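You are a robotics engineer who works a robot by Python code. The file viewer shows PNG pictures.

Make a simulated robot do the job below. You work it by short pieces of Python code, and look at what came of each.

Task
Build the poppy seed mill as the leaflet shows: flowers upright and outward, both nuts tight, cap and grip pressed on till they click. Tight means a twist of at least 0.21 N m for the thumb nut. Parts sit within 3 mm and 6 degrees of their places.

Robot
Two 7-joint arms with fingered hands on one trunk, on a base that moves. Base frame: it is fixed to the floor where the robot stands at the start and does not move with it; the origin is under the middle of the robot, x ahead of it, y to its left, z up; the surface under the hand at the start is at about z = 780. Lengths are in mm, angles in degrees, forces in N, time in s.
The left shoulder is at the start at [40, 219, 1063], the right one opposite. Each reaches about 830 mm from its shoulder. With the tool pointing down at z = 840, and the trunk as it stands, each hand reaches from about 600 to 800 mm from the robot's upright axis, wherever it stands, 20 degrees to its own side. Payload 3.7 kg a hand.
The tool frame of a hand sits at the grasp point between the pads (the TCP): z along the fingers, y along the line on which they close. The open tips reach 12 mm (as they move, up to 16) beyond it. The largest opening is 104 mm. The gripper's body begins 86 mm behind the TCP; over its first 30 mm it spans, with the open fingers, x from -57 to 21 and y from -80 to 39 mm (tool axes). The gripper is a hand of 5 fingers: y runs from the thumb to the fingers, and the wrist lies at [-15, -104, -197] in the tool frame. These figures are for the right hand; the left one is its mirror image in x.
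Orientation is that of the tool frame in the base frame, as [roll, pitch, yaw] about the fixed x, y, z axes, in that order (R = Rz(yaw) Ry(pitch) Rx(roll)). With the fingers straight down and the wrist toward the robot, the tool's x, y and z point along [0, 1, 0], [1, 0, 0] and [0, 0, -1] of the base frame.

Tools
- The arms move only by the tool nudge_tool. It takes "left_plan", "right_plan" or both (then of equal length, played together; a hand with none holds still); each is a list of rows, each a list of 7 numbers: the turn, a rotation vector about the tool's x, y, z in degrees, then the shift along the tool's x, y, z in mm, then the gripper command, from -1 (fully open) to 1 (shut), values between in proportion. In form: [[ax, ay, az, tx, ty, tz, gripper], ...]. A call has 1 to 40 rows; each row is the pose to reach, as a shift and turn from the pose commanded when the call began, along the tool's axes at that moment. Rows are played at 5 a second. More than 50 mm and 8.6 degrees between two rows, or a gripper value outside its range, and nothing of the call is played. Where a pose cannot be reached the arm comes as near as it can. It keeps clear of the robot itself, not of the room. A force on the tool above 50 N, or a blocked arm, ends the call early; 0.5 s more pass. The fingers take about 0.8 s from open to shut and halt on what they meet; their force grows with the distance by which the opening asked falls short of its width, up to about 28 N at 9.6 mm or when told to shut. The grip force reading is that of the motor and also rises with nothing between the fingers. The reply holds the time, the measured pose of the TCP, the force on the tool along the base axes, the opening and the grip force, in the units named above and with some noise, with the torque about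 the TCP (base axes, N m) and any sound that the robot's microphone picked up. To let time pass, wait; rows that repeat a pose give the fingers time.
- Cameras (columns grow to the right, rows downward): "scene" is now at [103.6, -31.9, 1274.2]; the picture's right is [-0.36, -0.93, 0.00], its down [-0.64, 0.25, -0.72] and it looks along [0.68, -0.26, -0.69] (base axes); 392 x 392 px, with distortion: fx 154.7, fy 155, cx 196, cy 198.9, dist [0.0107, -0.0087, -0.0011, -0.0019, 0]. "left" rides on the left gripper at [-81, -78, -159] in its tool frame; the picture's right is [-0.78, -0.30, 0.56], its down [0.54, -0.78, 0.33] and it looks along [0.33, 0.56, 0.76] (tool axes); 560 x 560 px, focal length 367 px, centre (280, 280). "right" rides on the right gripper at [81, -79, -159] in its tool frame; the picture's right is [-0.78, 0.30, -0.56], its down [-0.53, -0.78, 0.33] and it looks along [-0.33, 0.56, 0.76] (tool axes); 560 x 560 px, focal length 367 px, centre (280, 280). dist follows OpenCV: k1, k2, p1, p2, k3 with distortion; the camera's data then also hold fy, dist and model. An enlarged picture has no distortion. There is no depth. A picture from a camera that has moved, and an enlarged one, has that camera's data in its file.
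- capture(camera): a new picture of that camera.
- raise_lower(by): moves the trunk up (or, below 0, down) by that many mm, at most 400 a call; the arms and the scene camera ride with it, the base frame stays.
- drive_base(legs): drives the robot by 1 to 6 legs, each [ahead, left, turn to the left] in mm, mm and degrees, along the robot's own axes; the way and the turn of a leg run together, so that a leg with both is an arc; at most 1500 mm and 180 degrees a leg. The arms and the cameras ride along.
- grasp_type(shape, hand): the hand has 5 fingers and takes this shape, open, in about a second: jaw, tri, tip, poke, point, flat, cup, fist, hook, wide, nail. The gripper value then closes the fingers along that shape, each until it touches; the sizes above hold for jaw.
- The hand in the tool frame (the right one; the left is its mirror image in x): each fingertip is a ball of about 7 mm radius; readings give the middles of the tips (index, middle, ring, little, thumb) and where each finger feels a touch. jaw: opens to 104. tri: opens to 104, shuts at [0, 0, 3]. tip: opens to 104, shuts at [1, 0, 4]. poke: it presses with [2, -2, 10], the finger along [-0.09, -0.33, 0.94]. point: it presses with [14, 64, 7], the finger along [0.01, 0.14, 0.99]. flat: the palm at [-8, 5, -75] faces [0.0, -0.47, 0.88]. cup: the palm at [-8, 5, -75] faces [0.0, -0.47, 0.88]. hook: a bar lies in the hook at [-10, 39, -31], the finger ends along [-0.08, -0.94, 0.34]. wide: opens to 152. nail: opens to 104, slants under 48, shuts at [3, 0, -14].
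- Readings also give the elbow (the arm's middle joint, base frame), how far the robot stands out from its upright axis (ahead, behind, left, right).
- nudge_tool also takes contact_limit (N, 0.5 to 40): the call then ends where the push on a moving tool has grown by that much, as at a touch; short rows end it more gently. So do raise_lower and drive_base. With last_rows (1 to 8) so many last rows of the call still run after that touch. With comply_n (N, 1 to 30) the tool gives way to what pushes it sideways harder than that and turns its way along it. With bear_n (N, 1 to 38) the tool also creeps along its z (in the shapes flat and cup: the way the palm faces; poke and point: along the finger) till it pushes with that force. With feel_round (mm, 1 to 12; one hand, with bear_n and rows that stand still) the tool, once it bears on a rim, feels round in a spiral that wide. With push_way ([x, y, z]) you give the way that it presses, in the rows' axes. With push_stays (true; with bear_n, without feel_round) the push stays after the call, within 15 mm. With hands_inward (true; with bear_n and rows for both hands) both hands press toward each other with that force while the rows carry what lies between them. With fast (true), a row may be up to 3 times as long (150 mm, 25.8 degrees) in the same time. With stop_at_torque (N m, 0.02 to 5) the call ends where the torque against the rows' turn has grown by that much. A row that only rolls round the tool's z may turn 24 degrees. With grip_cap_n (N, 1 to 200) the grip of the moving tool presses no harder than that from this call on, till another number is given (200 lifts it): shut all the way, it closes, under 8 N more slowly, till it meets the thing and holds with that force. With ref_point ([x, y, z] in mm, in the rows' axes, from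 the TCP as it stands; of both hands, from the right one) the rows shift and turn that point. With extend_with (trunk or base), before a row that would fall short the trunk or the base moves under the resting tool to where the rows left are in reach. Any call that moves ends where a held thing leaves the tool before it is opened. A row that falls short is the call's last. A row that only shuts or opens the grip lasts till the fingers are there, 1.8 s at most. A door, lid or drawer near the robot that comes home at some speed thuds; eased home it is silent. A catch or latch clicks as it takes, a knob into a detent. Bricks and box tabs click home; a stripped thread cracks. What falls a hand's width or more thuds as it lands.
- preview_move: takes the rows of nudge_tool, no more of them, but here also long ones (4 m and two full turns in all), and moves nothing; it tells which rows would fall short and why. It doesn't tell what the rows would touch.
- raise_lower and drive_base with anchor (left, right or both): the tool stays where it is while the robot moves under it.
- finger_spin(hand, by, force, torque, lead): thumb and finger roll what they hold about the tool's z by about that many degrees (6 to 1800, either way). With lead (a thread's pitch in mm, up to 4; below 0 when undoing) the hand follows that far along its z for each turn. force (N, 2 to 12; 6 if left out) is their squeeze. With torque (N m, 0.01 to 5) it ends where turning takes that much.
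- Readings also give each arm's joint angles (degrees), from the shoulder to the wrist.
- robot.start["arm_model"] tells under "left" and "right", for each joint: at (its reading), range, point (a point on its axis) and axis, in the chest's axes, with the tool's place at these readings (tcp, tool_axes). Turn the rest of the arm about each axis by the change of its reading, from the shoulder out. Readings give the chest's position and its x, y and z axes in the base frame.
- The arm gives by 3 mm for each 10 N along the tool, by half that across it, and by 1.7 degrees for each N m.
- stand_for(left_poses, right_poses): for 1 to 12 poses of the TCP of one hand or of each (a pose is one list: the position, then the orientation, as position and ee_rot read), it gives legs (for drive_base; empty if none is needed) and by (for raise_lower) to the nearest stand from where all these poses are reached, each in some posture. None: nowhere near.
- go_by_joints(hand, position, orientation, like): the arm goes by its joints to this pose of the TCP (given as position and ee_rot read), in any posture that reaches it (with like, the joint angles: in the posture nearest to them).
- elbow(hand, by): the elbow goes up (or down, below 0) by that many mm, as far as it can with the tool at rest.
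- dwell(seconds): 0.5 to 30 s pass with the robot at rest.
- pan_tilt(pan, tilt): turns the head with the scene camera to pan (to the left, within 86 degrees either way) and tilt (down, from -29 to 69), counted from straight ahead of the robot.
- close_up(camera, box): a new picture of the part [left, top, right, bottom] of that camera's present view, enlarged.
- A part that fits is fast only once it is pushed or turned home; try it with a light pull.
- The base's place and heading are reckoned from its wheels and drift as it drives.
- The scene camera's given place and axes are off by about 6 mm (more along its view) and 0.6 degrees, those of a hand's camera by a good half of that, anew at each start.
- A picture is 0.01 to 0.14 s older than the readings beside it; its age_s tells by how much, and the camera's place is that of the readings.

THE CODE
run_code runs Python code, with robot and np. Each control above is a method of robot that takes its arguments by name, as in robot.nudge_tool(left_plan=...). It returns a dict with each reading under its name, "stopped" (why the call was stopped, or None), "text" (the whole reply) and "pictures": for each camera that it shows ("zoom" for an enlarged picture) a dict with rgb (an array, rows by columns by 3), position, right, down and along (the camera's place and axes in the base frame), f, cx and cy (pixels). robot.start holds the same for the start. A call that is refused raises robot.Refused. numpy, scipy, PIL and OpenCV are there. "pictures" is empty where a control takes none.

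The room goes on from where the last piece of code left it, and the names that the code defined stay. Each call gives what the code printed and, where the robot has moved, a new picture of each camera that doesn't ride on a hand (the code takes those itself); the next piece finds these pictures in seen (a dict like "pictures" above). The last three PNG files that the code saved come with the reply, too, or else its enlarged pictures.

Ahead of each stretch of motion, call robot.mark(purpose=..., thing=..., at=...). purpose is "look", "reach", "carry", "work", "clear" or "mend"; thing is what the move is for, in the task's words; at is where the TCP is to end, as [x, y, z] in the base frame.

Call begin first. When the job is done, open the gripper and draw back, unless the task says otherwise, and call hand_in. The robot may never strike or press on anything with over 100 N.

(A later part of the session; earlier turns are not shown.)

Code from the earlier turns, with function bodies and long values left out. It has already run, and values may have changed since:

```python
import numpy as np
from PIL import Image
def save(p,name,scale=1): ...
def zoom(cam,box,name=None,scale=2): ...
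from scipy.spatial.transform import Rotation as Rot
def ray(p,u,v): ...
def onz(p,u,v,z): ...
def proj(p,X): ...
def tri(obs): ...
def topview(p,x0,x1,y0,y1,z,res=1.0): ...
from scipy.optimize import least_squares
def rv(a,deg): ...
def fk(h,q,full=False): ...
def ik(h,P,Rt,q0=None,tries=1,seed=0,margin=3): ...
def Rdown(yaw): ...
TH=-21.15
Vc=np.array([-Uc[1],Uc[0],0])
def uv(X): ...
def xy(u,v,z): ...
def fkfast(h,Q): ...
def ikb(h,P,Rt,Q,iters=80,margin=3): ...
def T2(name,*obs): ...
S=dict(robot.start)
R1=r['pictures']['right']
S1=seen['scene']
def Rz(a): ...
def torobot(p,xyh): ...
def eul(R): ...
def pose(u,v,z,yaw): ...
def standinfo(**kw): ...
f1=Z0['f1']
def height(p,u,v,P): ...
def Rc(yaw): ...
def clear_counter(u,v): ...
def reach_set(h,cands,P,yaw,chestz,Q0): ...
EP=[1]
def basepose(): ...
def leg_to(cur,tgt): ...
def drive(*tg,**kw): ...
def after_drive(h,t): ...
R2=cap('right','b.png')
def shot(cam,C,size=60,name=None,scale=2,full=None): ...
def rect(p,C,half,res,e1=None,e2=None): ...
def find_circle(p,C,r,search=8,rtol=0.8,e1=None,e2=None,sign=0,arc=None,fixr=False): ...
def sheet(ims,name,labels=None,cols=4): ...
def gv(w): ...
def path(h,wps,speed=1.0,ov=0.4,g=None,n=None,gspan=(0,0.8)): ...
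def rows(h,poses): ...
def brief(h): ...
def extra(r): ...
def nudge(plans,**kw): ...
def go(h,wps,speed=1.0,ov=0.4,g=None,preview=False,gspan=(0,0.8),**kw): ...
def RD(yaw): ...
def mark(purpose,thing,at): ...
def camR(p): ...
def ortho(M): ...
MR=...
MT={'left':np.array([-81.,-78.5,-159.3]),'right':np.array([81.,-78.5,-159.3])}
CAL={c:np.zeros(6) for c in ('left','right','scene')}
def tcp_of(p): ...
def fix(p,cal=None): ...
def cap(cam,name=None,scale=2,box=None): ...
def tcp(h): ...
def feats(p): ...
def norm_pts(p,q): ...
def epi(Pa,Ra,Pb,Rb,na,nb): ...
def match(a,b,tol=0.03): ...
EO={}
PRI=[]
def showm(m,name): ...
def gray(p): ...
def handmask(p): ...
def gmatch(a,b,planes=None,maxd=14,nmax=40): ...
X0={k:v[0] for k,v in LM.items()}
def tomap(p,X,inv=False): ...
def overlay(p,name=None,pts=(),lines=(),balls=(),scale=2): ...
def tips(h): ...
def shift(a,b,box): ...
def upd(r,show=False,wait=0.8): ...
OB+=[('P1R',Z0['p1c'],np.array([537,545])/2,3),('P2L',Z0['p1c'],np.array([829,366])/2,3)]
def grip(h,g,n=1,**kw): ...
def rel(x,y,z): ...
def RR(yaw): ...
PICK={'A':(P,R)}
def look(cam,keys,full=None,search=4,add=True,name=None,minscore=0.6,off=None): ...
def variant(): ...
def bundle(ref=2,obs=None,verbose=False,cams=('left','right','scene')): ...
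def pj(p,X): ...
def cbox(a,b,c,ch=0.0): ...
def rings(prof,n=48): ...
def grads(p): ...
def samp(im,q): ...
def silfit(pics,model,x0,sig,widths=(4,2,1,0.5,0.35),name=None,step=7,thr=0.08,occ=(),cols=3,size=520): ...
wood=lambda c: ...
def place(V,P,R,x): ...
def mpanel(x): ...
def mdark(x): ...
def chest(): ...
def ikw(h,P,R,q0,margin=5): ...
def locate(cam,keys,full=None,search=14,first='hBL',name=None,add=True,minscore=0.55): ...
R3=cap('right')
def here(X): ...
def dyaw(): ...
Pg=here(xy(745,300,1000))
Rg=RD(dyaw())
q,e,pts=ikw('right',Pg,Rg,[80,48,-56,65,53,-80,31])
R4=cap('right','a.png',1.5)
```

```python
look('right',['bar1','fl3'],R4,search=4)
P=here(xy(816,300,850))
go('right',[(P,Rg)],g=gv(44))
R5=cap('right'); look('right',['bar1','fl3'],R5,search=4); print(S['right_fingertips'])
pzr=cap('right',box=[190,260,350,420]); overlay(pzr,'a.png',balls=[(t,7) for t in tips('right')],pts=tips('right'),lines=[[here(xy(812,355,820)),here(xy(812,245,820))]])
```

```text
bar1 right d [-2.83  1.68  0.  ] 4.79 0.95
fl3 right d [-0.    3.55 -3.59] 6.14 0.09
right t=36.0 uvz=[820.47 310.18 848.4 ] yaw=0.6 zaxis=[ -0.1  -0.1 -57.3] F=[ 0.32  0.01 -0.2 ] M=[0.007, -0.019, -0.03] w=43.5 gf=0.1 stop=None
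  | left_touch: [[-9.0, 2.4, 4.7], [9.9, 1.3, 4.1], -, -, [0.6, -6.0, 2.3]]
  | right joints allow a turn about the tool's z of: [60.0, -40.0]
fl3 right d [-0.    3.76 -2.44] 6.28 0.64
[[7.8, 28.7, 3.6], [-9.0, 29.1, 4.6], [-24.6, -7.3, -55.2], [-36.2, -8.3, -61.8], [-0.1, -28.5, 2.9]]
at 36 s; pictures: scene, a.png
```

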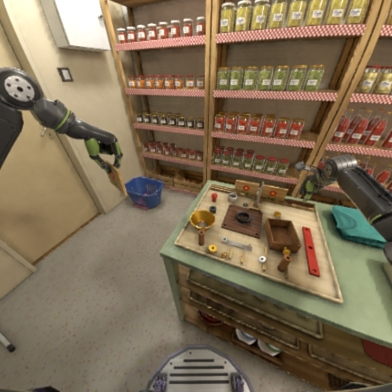

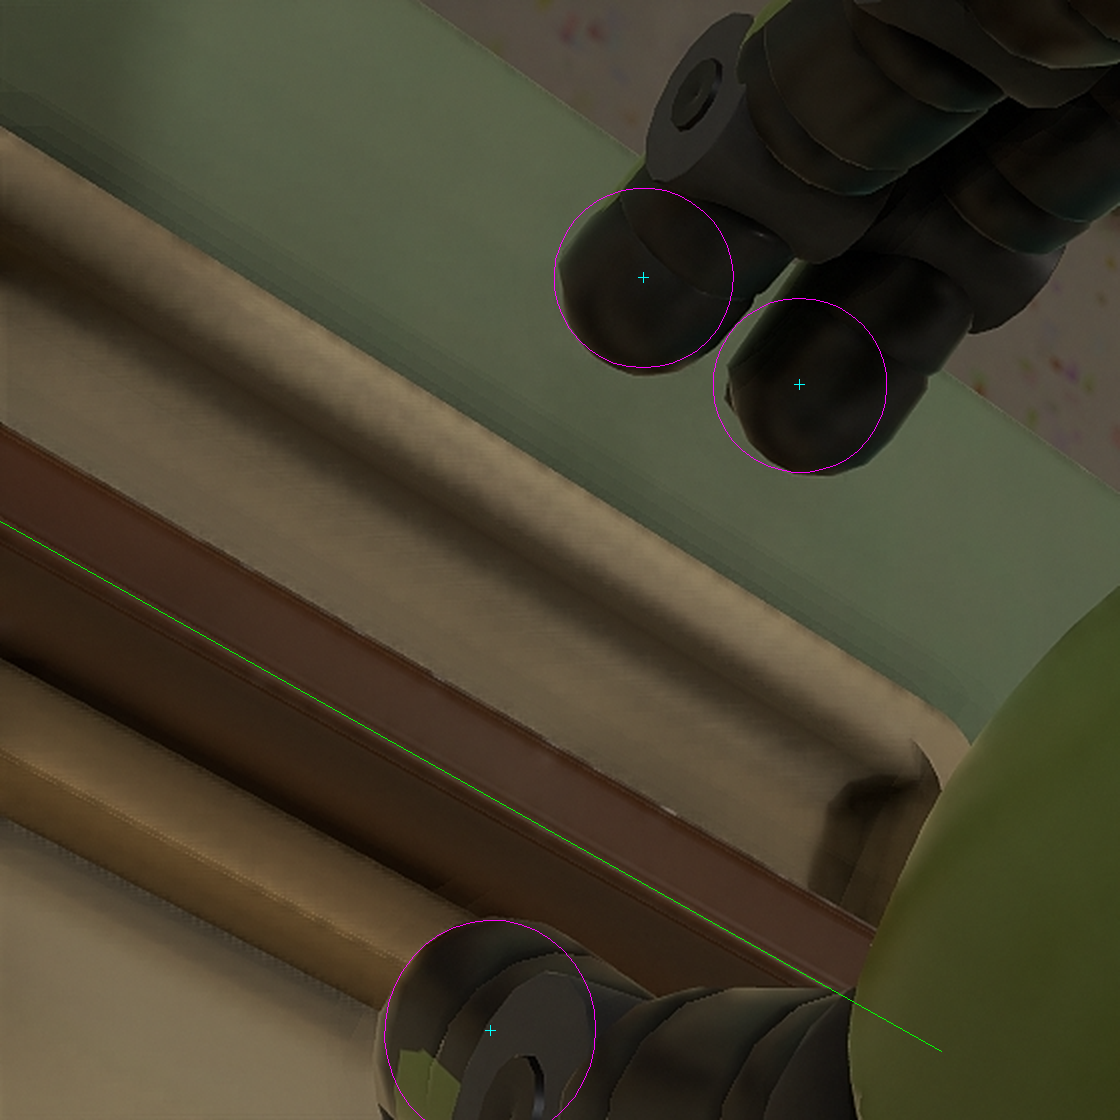

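```python
TIPOBS=[('right',np.array(S['right_fingertips'][0]),norm_pts(pzr,np.array([650,285])/2)[0,:2]),('right',np.array(S['right_fingertips'][1]),norm_pts(pzr,np.array([815,388])/2)[0,:2])]
def tipres(x):
    r=[]
    for h,T,nn in TIPOBS:
        c=x[6*('left','right').index(h):][:6]; R=MR[h]@Rot.from_rotvec(c[:3]).as_matrix(); P=MT[h]+MR[h]@c[3:]; v=R.T@(T-P); r.append((v[:2]/v[2]-nn)*v[2]/0.9)
    return np.concatenate(r)
src='''
def bundle(ref=2,obs=None,verbose=False,cams=('left','right','scene')):
    obs=OB if obs is None else obs; pics=[p for _,p,_,_ in obs]; SL=np.array([6e-4]*3+[.4]*3)
    eps=sorted({p['ep'] for p in pics}-{ref}); sts=sorted({(p['cam'],p['st']) for p in pics}); lms=sorted({k for k,_,_,_ in obs})
    x0=np.r_[np.concatenate([CAL[c] for c in cams]),np.concatenate([EO.get(e,np.zeros(3)) for e in eps]+[np.zeros(0)]),np.zeros(6*len(sts)),np.concatenate([X0[k] for k in lms])]
    ie=6*len(cams); is_=ie+3*len(eps); il=is_+6*len(sts); rep={}
    for p in pics: rep.setdefault((p['cam'],p['st']),p)
    nob=np.array([norm_pts(p,q)[0,:2] for _,p,q,_ in obs]); wt=np.array([p['f']/s for _,p,_,s in obs]); io=np.array([sts.index((p['cam'],p['st'])) for p in pics]); lo=np.array([lms.index(o[0]) for o in obs])
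    R0=np.array([rep[k]['R0'] for k in sts]); P0=np.array([rep[k]['P0'] for k in sts]); ci=np.array([cams.index(k[0]) for k in sts]); ei=np.array([(eps+[ref]).index(rep[k]['ep']) for k in sts])
    cs=np.concatenate([np.array([.0105]*3+[6,6,9]) if c=='scene' else np.array([.006]*3+[3.5,3.5,5]) for c in cams])
    def f(x,split=False):
        c=x[:ie].reshape(-1,6)[ci]+x[is_:il].reshape(-1,6); e=np.r_[x[ie:is_],0,0,0].reshape(-1,3)[ei]; Re=Rot.from_rotvec(e*[0,0,1]).as_matrix()
        R=Re@R0@Rot.from_rotvec(c[:,:3]).as_matrix(); P=np.einsum('nij,nj->ni',Re,P0+np.einsum('nij,nj->ni',R0,c[:,3:]))+e*[1,1,0]
        Ls=x[il:].reshape(-1,3); cc=np.einsum('nji,nj->ni',R[io],Ls[lo]-P[io]); r1=(cc[:,:2]/cc[:,2:]-nob)*wt[:,None]
        if split: return r1
        L=dict(zip(lms,Ls)); r1=np.sign(r1)*2*np.sqrt(np.log1p(r1**2/4))
        return np.concatenate([r1.ravel(),tipres(x),x[:ie]/cs,(x[ie:is_].reshape(-1,3)/[200,200,.1]).ravel(),(x[is_:il].reshape(-1,6)/SL).ravel()]+[np.atleast_1d(g(L,None)) for g in PRI])
    sc=np.r_[np.tile([.003]*3+[1]*3,len(cams)),np.tile([1,1,.002],len(eps)),np.tile([.001]*3+[.3]*3,len(sts)),np.ones(3*len(lms))]
    s=least_squares(f,x0,x_scale=sc,max_nfev=40); x=s.x; sd=np.sqrt(np.diag(np.linalg.pinv((s.jac*sc).T@(s.jac*sc))))*sc
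    for i,c in enumerate(cams):
        CAL[c]=x[6*i:6*i+6].copy(); print(c,'rot',np.degrees(CAL[c][:3]),'+-',np.degrees(sd[6*i:6*i+3]),'t',CAL[c][3:],'+-',sd[6*i+3:6*i+6])
    for i,e in enumerate(eps): EO[e]=x[ie+3*i:][:3].copy(); verbose and print('ep',e,EO[e][:2],round(np.degrees(EO[e][2]),2))
    for i,k in enumerate(lms): X0[k]=x[il+3*i:][:3].copy(); verbose and print(k,uv(X0[k]),sd[il+3*i:][:3])
    r1=f(x,True); sl=np.abs(x[is_:il].reshape(-1,6)/SL).max(1)
    print('obs res',[(o[0],o[1]['cam'][0],o[1]['st'],round(float(np.linalg.norm(r)),1)) for o,r in zip(obs,r1) if np.linalg.norm(r)>2.5],'rms %.2f'%np.sqrt(np.mean(np.square(r1))),'slack',[(k,round(float(a),1)) for k,a in zip(sts,sl) if a>2])
    for p in pics: fix(p)
'''
exec(src); bundle()
dark=lambda c:(c[...,0]>c[...,1]*1.25)&(c[...,0]<110)
Pd=here(xy(815.5,300,820.5))
def mdark(x): return [dict(V=place(cbox(110,8,35,0.8)+[0,0,17.5],Pd,Rg,x),inside=dark,ok=lambda X,p:X[:,2]>803)]
pics=[shot('right',Pd+40*Vc,70),shot('right',Pd-10*Vc,70),shot('scene',Pd,130)]
xd=silfit(pics,mdark,np.zeros(6),[3,3,2,0.5,0.2,1],name='a.png')
```

```text
left rot [-0.01  0.17  0.07] +- [0.06 0.07 0.07] t [ 3.53  1.25 -1.13] +- [0.6  0.57 0.76]
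right rot [ 0.27 -0.19  0.14] +- [0.09 0.12 0.09] t [-3.08 -0.38  9.28] +- [0.76 0.65 0.97]
scene rot [-0.26 -0.29  0.64] +- [0.09 0.06 0.05] t [-1.75 10.47 -6.65] +- [0.86 1.28 0.75]
obs res [] rms 0.34 slack [(('left', 6), 2.1)]
fit n=182 med=0.41 x [ 0.48  0.35  0.4  -0.03 -0.09  0.13] sd [0.05 0.08 0.18 0.48 0.16 0.07]
at 36 s; pictures: a.png
```

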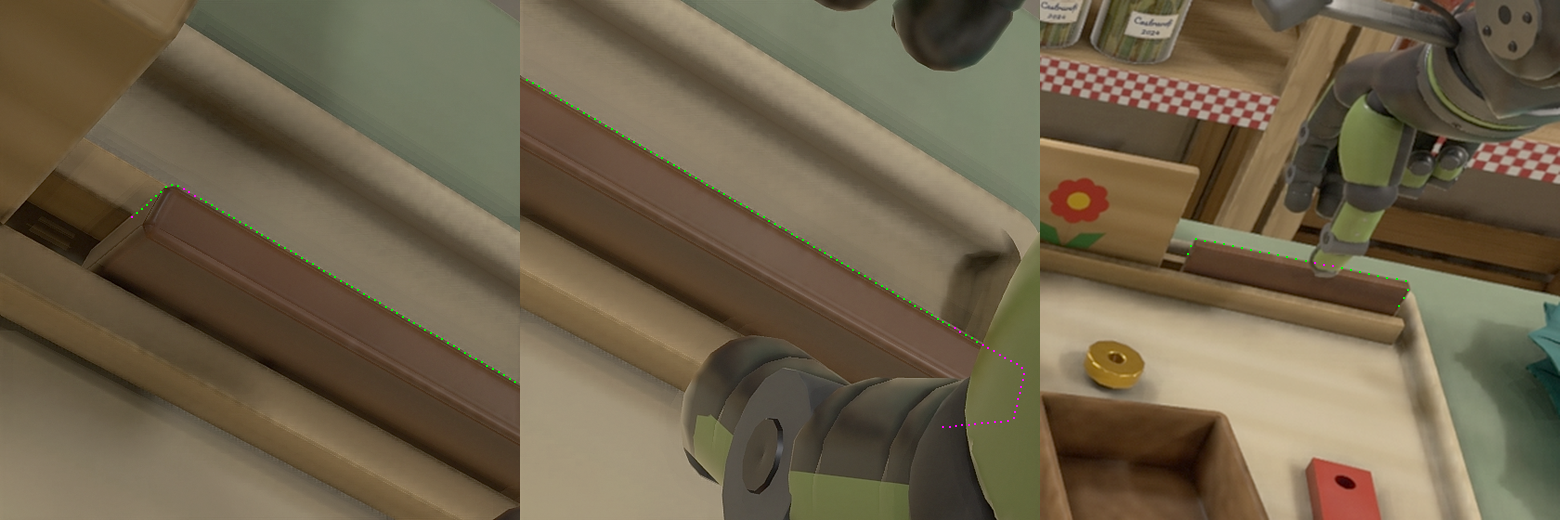

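```python
P=Pd+Rg@np.array([0.5,0.35,0])+[0,0,-8.3]
mark('reach','dark front strip',P)
go('right',[(P,Rg)],speed=0.6,g=gv(24))
grip('right',1,grip_cap_n=14)
P,R=tcp('right'); PICK['dark']=(P,R)
if 'right_touch' in S: print(S['right_touch'])
wp=[(P+[0,0,75],R,0.6,0.35),(rel(500,-240,1040),RR(10))]
mark('carry','dark front strip',wp[-1][0])
go('right',wp); print(S['right_joint angles'])
R6=cap('right','a.png',1.5)
```

```text
right t=37.0 uvz=[819.07 311.2  812.81] yaw=0.5 zaxis=[ -0.1  -0.1 -57.3] F=[-0.43 -0.27  0.5 ] M=[-0.026, 0.011, -0.01] w=25.9 gf=5.8 stop=None
  | left_touch: [[-8.9, 2.4, 3.4], [10.4, 2.4, 3.9], -, -, [-0.4, -6.3, 2.3]]
  | right joints allow a turn about the tool's z of: [60.0, -40.0]
right t=38.1 uvz=[819.94 312.23 812.82] yaw=0.6 zaxis=[  0.1  -0.1 -57.3] F=[ 2.45 -0.23  4.1 ] M=[-0.022, 0.002, -0.03] w=8.2 gf=10.7 stop=None
  | left_mean force: [0.17, 0.14, -0.42]
  | left_touch: [[-7.7, 2.2, 3.4], [9.9, 1.9, 4.1], -, -, [0.0, -5.6, 3.0]]
  | right_mean force: [0.5, -0.35, 0.62]
  | right_touch: [[11.8, 7.7, 8.3], [-3.8, 9.9, 11.3], -, -, [-4.1, -11.9, 10.2]]
  | right joints allow a turn about the tool's z of: [60.0, -40.0]
  tips [[9.4, 10.2, 3.7], [-8.0, 11.7, 3.8], [-25.0, -7.2, -55.0], [-36.2, -8.3, -61.8], [-0.2, -12.2, 3.1]]
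[[11.8, 7.7, 8.3], [-3.8, 9.9, 11.3], None, None, [-4.1, -11.9, 10.2]]
right t=42.0 uvz=[ 584.34  469.87 1042.5 ] yaw=33.3 zaxis=[ -0.3   0.1 -57.3] F=[-0.35  0.62  0.5 ] M=[0.011, 0.026, 0.03] w=5.1 gf=14.2 stop=None
  | left_touch: [[-8.5, 2.4, 3.5], [10.9, 1.6, 4.2], -, -, [0.8, -6.1, 2.9]]
  | right_touch: [[9.0, 5.0, 3.1], [-9.7, 4.8, 3.0], -, -, [-0.1, -3.0, 3.2]]
  | right joints allow a turn about the tool's z of: [140.0, -110.0]
[85.5, 49.6, -46.7, 104.7, 72.1, -100.6, 35.3]
at 42 s; pictures: scene, a.png
```

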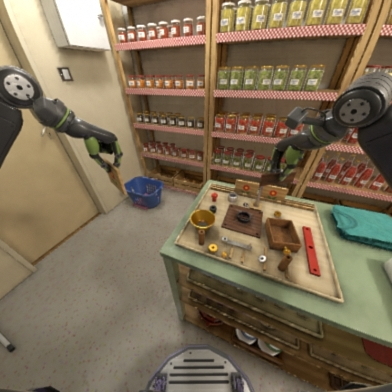

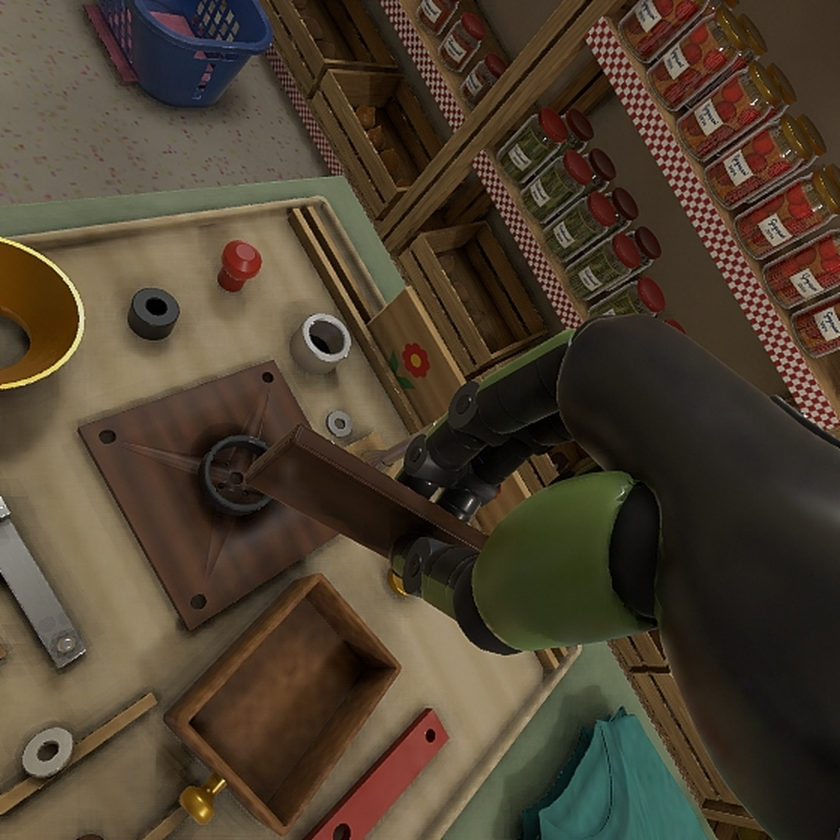

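```python
look('right',['hBL','hFL','hFR','bar1','burr','wash1','fl2'],R6,search=4,minscore=0.55); bundle()
fix(R2); fix(S1); fix(f1)
for q in ((5,822),(590,820)): print('edge by right cam, map',uv(onz(R2,q[0]/2,q[1]/2,780)))
for q in ((5,1160),(400,885),(778,613)): print('edge by scene ep1',uv(onz(S1,q[0]/3,q[1]/3,780)))
for n,(u,v,z) in dict(baseFLtop=(541,1003,792),baseFRtop=(910,806,792),baseBRtop=(551,634,792),baseBLtop=(198,790,792),leafR=(264,995,780)).items(): print(n,uv(onz(f1,u/3,v/3,z)))
print('leaflet BL map',uv(onz(R2,486/2,422/2,781)),'ep1',uv(onz(fix(R1),93/2,372/2,781)))
P,R=tcp('right')
def mheld(P,R,W,T,H,**kw): return lambda x:[dict(V=place(cbox(W,T,x[6] if len(x)>6 else H,0.8)+[0,0,(x[6] if len(x)>6 else H)/2],P,R,x),**kw)]
pics=[cap('right',box=[150,260,280,390]),cap('right',box=[230,290,340,400]),shot('scene',P+[0,0,-10],130)]
xb=silfit(pics,mheld(P,R,110,8,36,inside=dark),[0,1,-8,0,0,0,36],[2,1.5,2,4,3,3,2],name='a.png')
```

```text
hBL right d [-2.14  0.98  0.  ] 4.9 0.75
hFL right d [-2.27  0.86  0.  ] 5.04 0.74
hFR right d [-2.39  0.63  0.  ] 5.07 0.66
bar1 right d [-2.49  1.1   0.  ] 4.71 0.98
burr right d [-2.04  0.95  0.  ] 21.81 0.8
wash1 right d [-2.26  0.9   0.  ] 11.38 0.78
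fl2 right d [ 0.    1.13 -2.28] 6.11 0.81
left rot [-0.01  0.17  0.08] +- [0.06 0.07 0.07] t [ 3.68  1.25 -1.05] +- [0.59 0.56 0.74]
right rot [ 0.2  -0.13  0.06] +- [0.07 0.1  0.08] t [-2.85 -0.31  9.8 ] +- [0.7  0.6  0.87]
scene rot [-0.26 -0.28  0.65] +- [0.09 0.06 0.05] t [-1.9  10.84 -7.09] +- [0.83 1.26 0.74]
obs res [] rms 0.34 slack [(('left', 6), 2.2), (('right', 14), 2.7)]
edge by right cam, map [363.07 138.4  780.  ]
edge by right cam, map [ 366.32 -210.08  780.  ]
edge by scene ep1 [382.05 241.35 780.  ]
edge by scene ep1 [371.46 -56.41 780.  ]
edge by scene ep1 [ 340.01 -740.1   780.  ]
baseFLtop [ 585.17 -576.89  792.  ]
baseFRtop [ 582.65 -756.19  792.  ]
baseBRtop [ 761.21 -760.4   792.  ]
baseBLtop [ 762.4  -584.53  792.  ]
leafR [ 662.1  -528.37  780.  ]
leaflet BL map [ 677.92 -119.98  781.  ] ep1 [ 675.29 -108.37  781.  ]
fit n=335 med=0.65 x [-0.78  2.81 -8.33  4.85  1.71 -2.38 36.59] sd [0.03 0.08 0.13 0.17 0.08 0.05 0.15]
at 42 s; pictures: a.png
```

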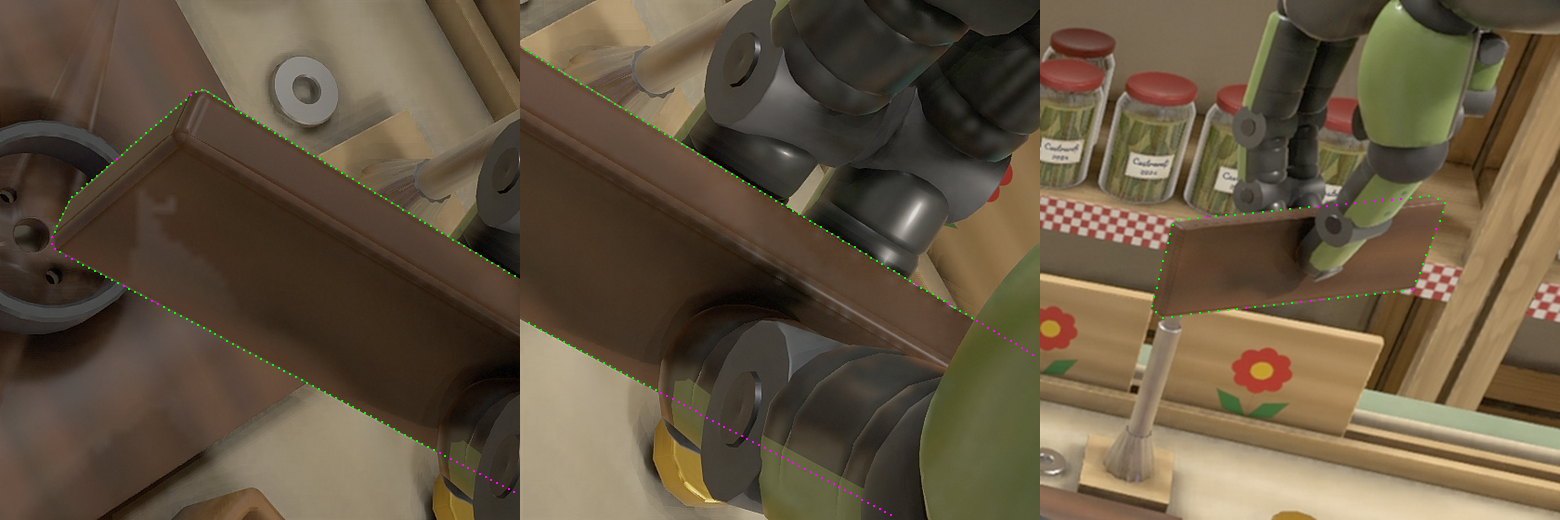

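```python
o=look('scene',['hBL','hFR','hFL'],search=4,add=False)
def mapbase():
    b=basepose(); X=uv(tomap({'ep':EP[0]},xy(b[0],b[1],0))); return np.array([X[0],X[1],b[2]-dyaw()])
def drivem(*tg,check=False,**kw):
    cur=mapbase(); legs=[]; umax=cur[0]
    for t in tg:
        lg=leg_to(cur,t); c=cur.copy()
        for k in range(50):
            d=Rz(c[2]+lg[2]/100)@np.array([lg[0],lg[1],0])/50; c+=[d[0],d[1],lg[2]/50]; umax=max(umax,c[0])
        legs.append(lg); cur=np.array(t,float)
    print('legs',np.round(legs,1).tolist(),'umax',round(umax))
    if check: return
    assert umax<72
    r=upd(robot.drive_base(legs=legs,**kw)); EO[EP[0]+1]=EO[EP[0]].copy(); EP[0]+=1
    print('->',mapbase(),'t',r['t'],'stopped',r['stopped']); extra(r); return r
def after(h,t):
    q=uv(tomap({'ep':EP[0]},tcp(h)[0])); b=mapbase(); q[:2]-=b[:2]; q=Rz(t[2]-b[2])@q; q[:2]+=np.array(t[:2]); return here(xy(*q))
print(mapbase(),height(f1,559/3,383/3,xy(673-63,-669.5+63,0)))
mark('carry','flower panel and dark strip',after('left',[45,-720,-11]))
drivem([25,340,-11],[45,-720,-11])
L7=cap('left','a.png',1.5); S7=cap('scene','b.png',2)
```

```text
hBL scene d [-0.73  0.08  0.  ] 4.33 0.78
hFR scene d [-0.44  0.16  0.  ] 4.54 0.78
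hFL scene d [-0.71  0.04  0.  ] 4.61 0.77
[ 31.21 495.67  22.59] [ 611.57 -604.99  979.25]
legs [[-22.2, -156.5, -33.6], [221.9, -1036.7, 0.0]] umax 45
-> [  43.61 -671.25  -11.61] t 49.2 stopped None
  | left_touch: [[-8.7, 2.3, 4.4], [9.3, 2.4, 4.2], -, -, [0.0, -6.0, 3.2]]
  | right_touch: [[7.8, 4.2, 2.9], [-10.6, 4.8, 3.7], -, -, [-0.3, -3.1, 2.9]]
at 49 s; pictures: scene, a.png, b.png
```

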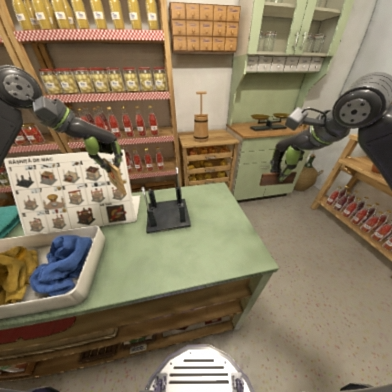

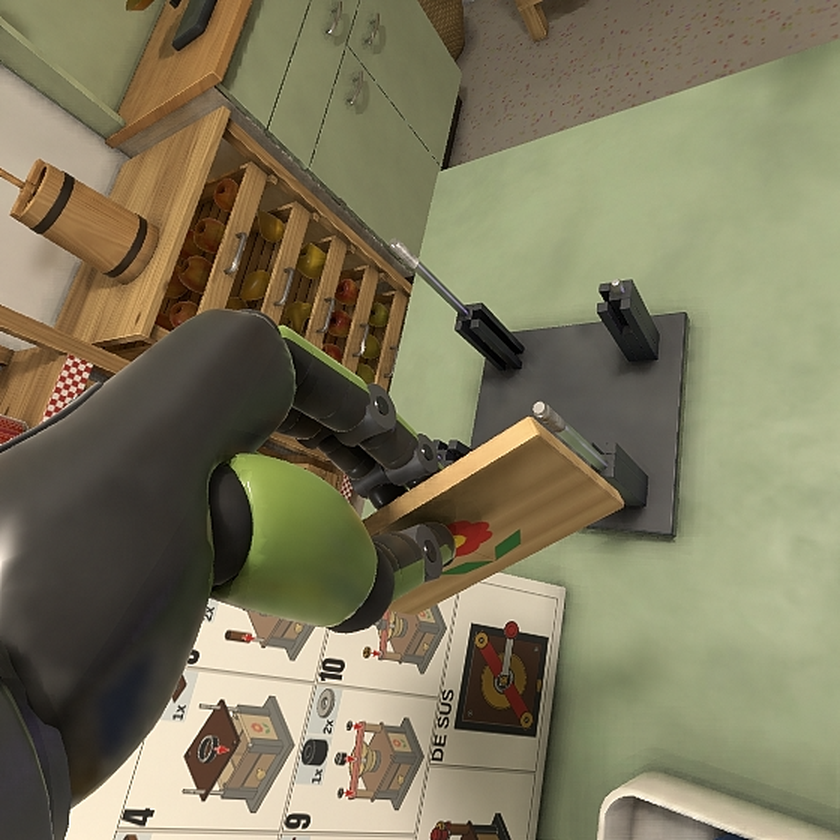

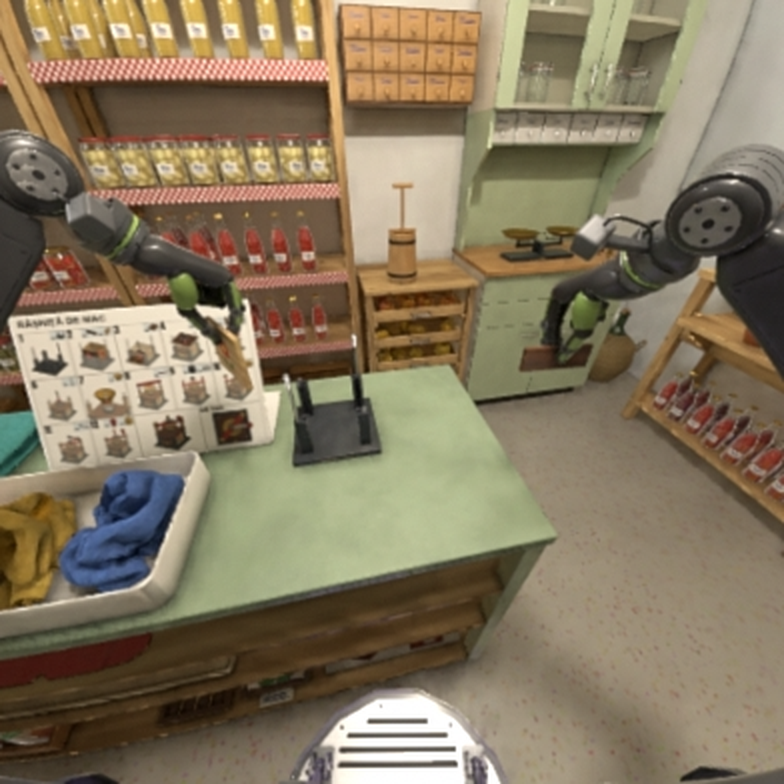

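```python
def bright(p,name,scale=2,gam=0.55):
    a=(255*(np.asarray(p['rgb'])/255.)**gam).astype(np.uint8); im=Image.fromarray(a); im.resize((int(im.width*scale),int(im.height*scale)),Image.LANCZOS).save(name)
F7={}
F7['FR']=cap('left',box=[375,165,469,259]); bright(F7['FR'],'a.png')
F7['BR']=cap('left',box=[255,155,355,255]); bright(F7['BR'],'b.png')
F7['FL']=cap('left',box=[345,258,465,378])
F7['S']=cap('scene',box=[132,164,202,234]); bright(F7['S'],'c.png',3)
```

```text
at 49 s; pictures: a.png, b.png, c.png
```

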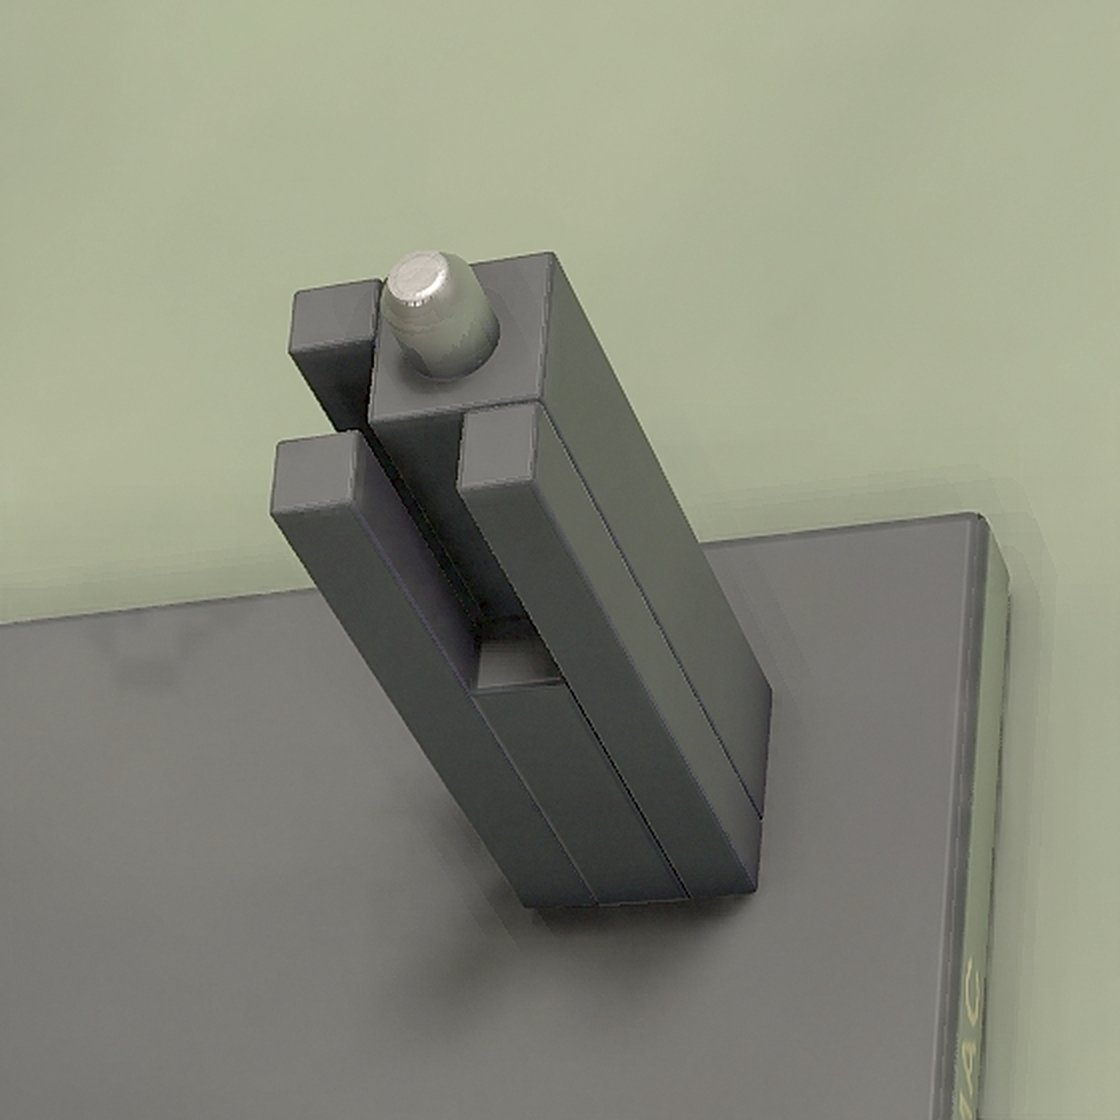

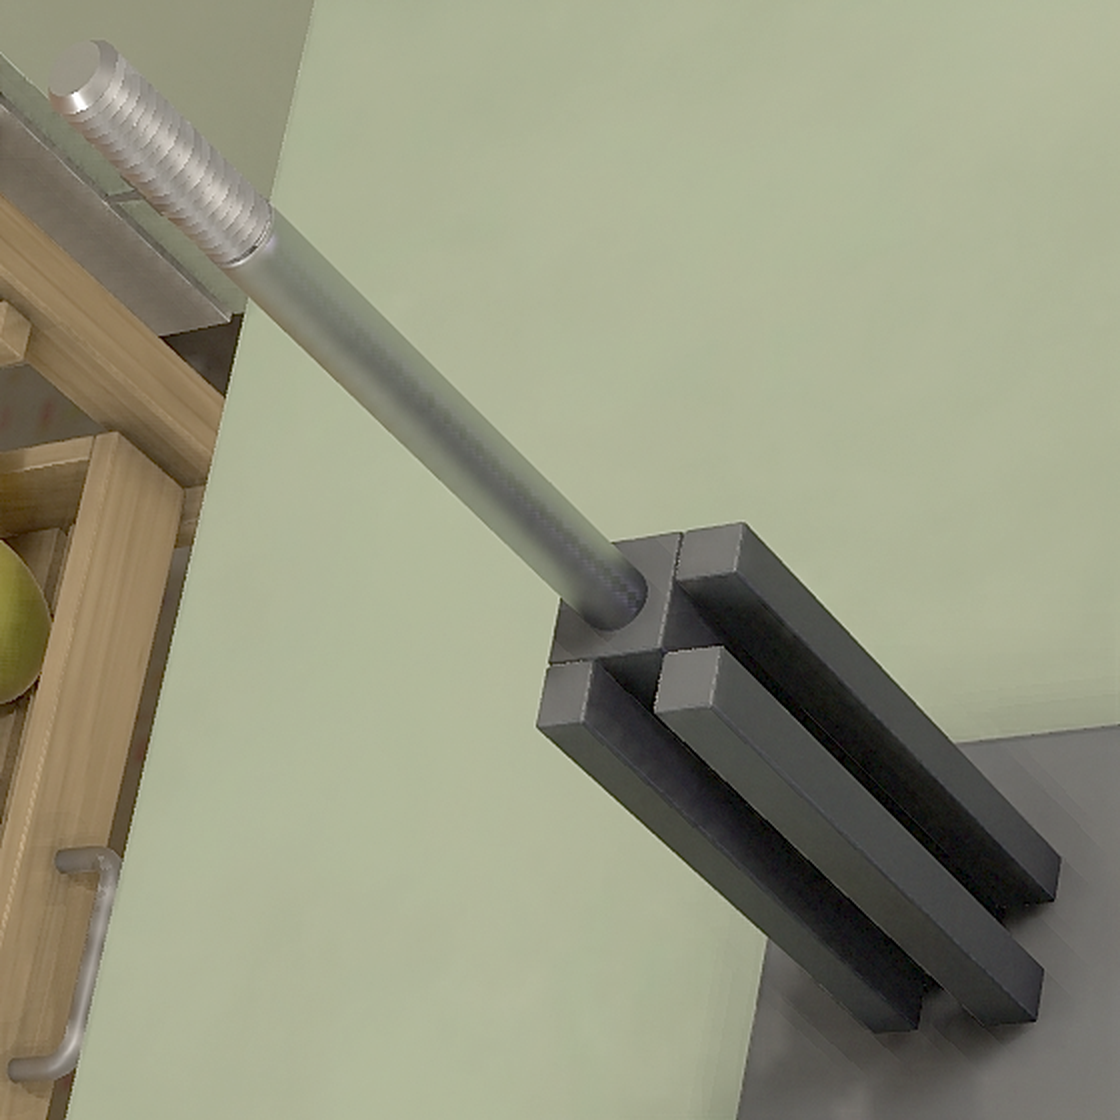

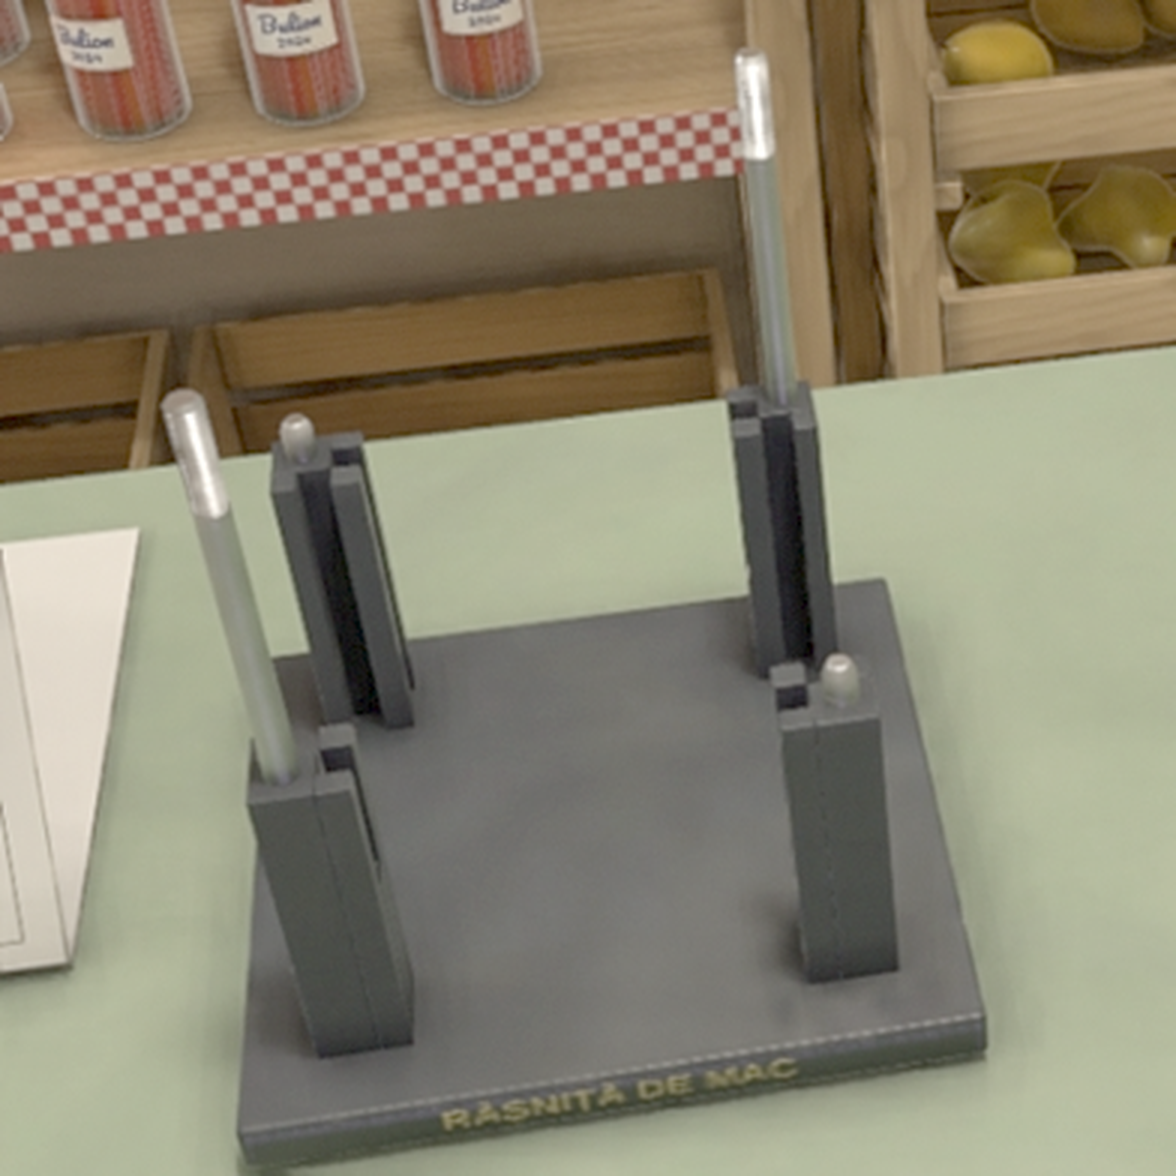

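```python
for p_ in [o[1] for o in OB]: fix(p_)
print('plate hole spacing',[round(float(np.linalg.norm(X0[a]-X0[b])),2) for a,b in (('hBL','hBR'),('hBL','hFL'),('hFR','hBR'),('hFR','hFL'))],'bar',np.linalg.norm(X0['bar1']-X0['bar3'])/2**.5)
def fpts(d):
    a,c,s,j,Hp,B,Tb,Hr,Hn,Hs=d; m=a+c/2
    FR=[((-(a+c),-(a+c),Hp),(553,252)),((-a,-a,Hp),(369,421)),((-(a-j),-(a-j),Hp),(271,514)),((-a,-(a-j),Hp),(354,505)),((-(a-j),-a,Hp),(276,441)),((-(a+c),-(a-j),Hp),(533,481)),((-(a+s),-(a-j),Hp),(458,489)),((-(a-j),-(a+c),Hp),(295,291)),((-(a-j),-(a+s),Hp),(289,351)),((-(a+c),-(a-j),0),(757,892)),((-(a-j),-(a-j),0),(524,907)),((-(a+c),-(a+c),0),(773,690)),((-B,-B,0),(985,513)),((-m,-m,Hn),(418,277)),((-a,-(a-j),Hs),(474,691))]
    BR=[((a,-a,Hp),(663,651)),((a-j,-(a-j),Hp),(716,706)),((a,-(a-j),Hp),(654,712)),((a-j,-(a+c),Hp),(745,522)),((a-j,-(a+s),Hp),(738,572)),((a+c,-(a-j),Hp),(537,727)),((a+s,-(a-j),Hp),(585,723)),((a-j,-(a-j),0),(1036,1021)),((a-j,-(a+c),0),(1061,857)),((m,-m,Hr),(78,68))]
    SS=[((-B,B,0),(238,1133)),((-B,-B,0),(985,1014)),((B,-B,0),(885,579)),((-B,B,-Tb),(247,1166)),((-B,-B,-Tb),(987,1049)),((-m,m,Hr),(183,401)),((m,-m,Hr),(750,54)),((m,m,Hn),(295,420)),((-m,-m,Hn),(838,660)),((-(a+c),a+c,Hp),(249,797)),((-(a+c),a+c,0),(320,1056)),((-(a+c),-(a+c),Hp),(879,716)),((-(a+c),-(a+c),0),(899,969))]
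    return [(F7['FR'],2,FR),(F7['BR'],2,BR),(F7['S'],3,SS)]
def fw(F,V): # frame pose F=(u,v,z,yaw) in present odometry counter coordinates
    return np.array(V,float)@(Rz(TH+F[3])).T+xy(*F[:3])
def res(x):
    r=[]
    for p_,sc,L in fpts(x[4:14]):
        X=fw(x[:4],[a for a,b in L])+(x[14:17] if p_['cam']=='scene' else 0); r.append(((pj(p_,X)-np.array([b for a,b in L])/sc)/0.8).ravel())
    return np.concatenate(r+[x[14:17]/1.0,[(x[4]+x[5]/2-63.25)/0.08]])
s=least_squares(res,[690,-650,792,0,55.3,16,9,8,85,89,12,187,97,48,0,0,0],loss='soft_l1'); print(s.x,np.abs(s.fun).max(),np.sqrt(np.mean(s.fun**2)))
FP=s.x[:4].copy(); FD=s.x[4:14].copy()
Image.new('RGB',(8,8)).save('a.png')
```

```text
plate hole spacing [126.25, 126.25, 126.32, 126.26] bar 126.18414099241764
[ 683.27 -650.66  794.53    0.12   55.78   14.93    8.82    7.6    84.29   89.36   13.29  185.8    95.29   47.65    0.27   -0.48    0.06] 4.82599150538654 1.14585872471267
at 49 s; pictures: a.png
```

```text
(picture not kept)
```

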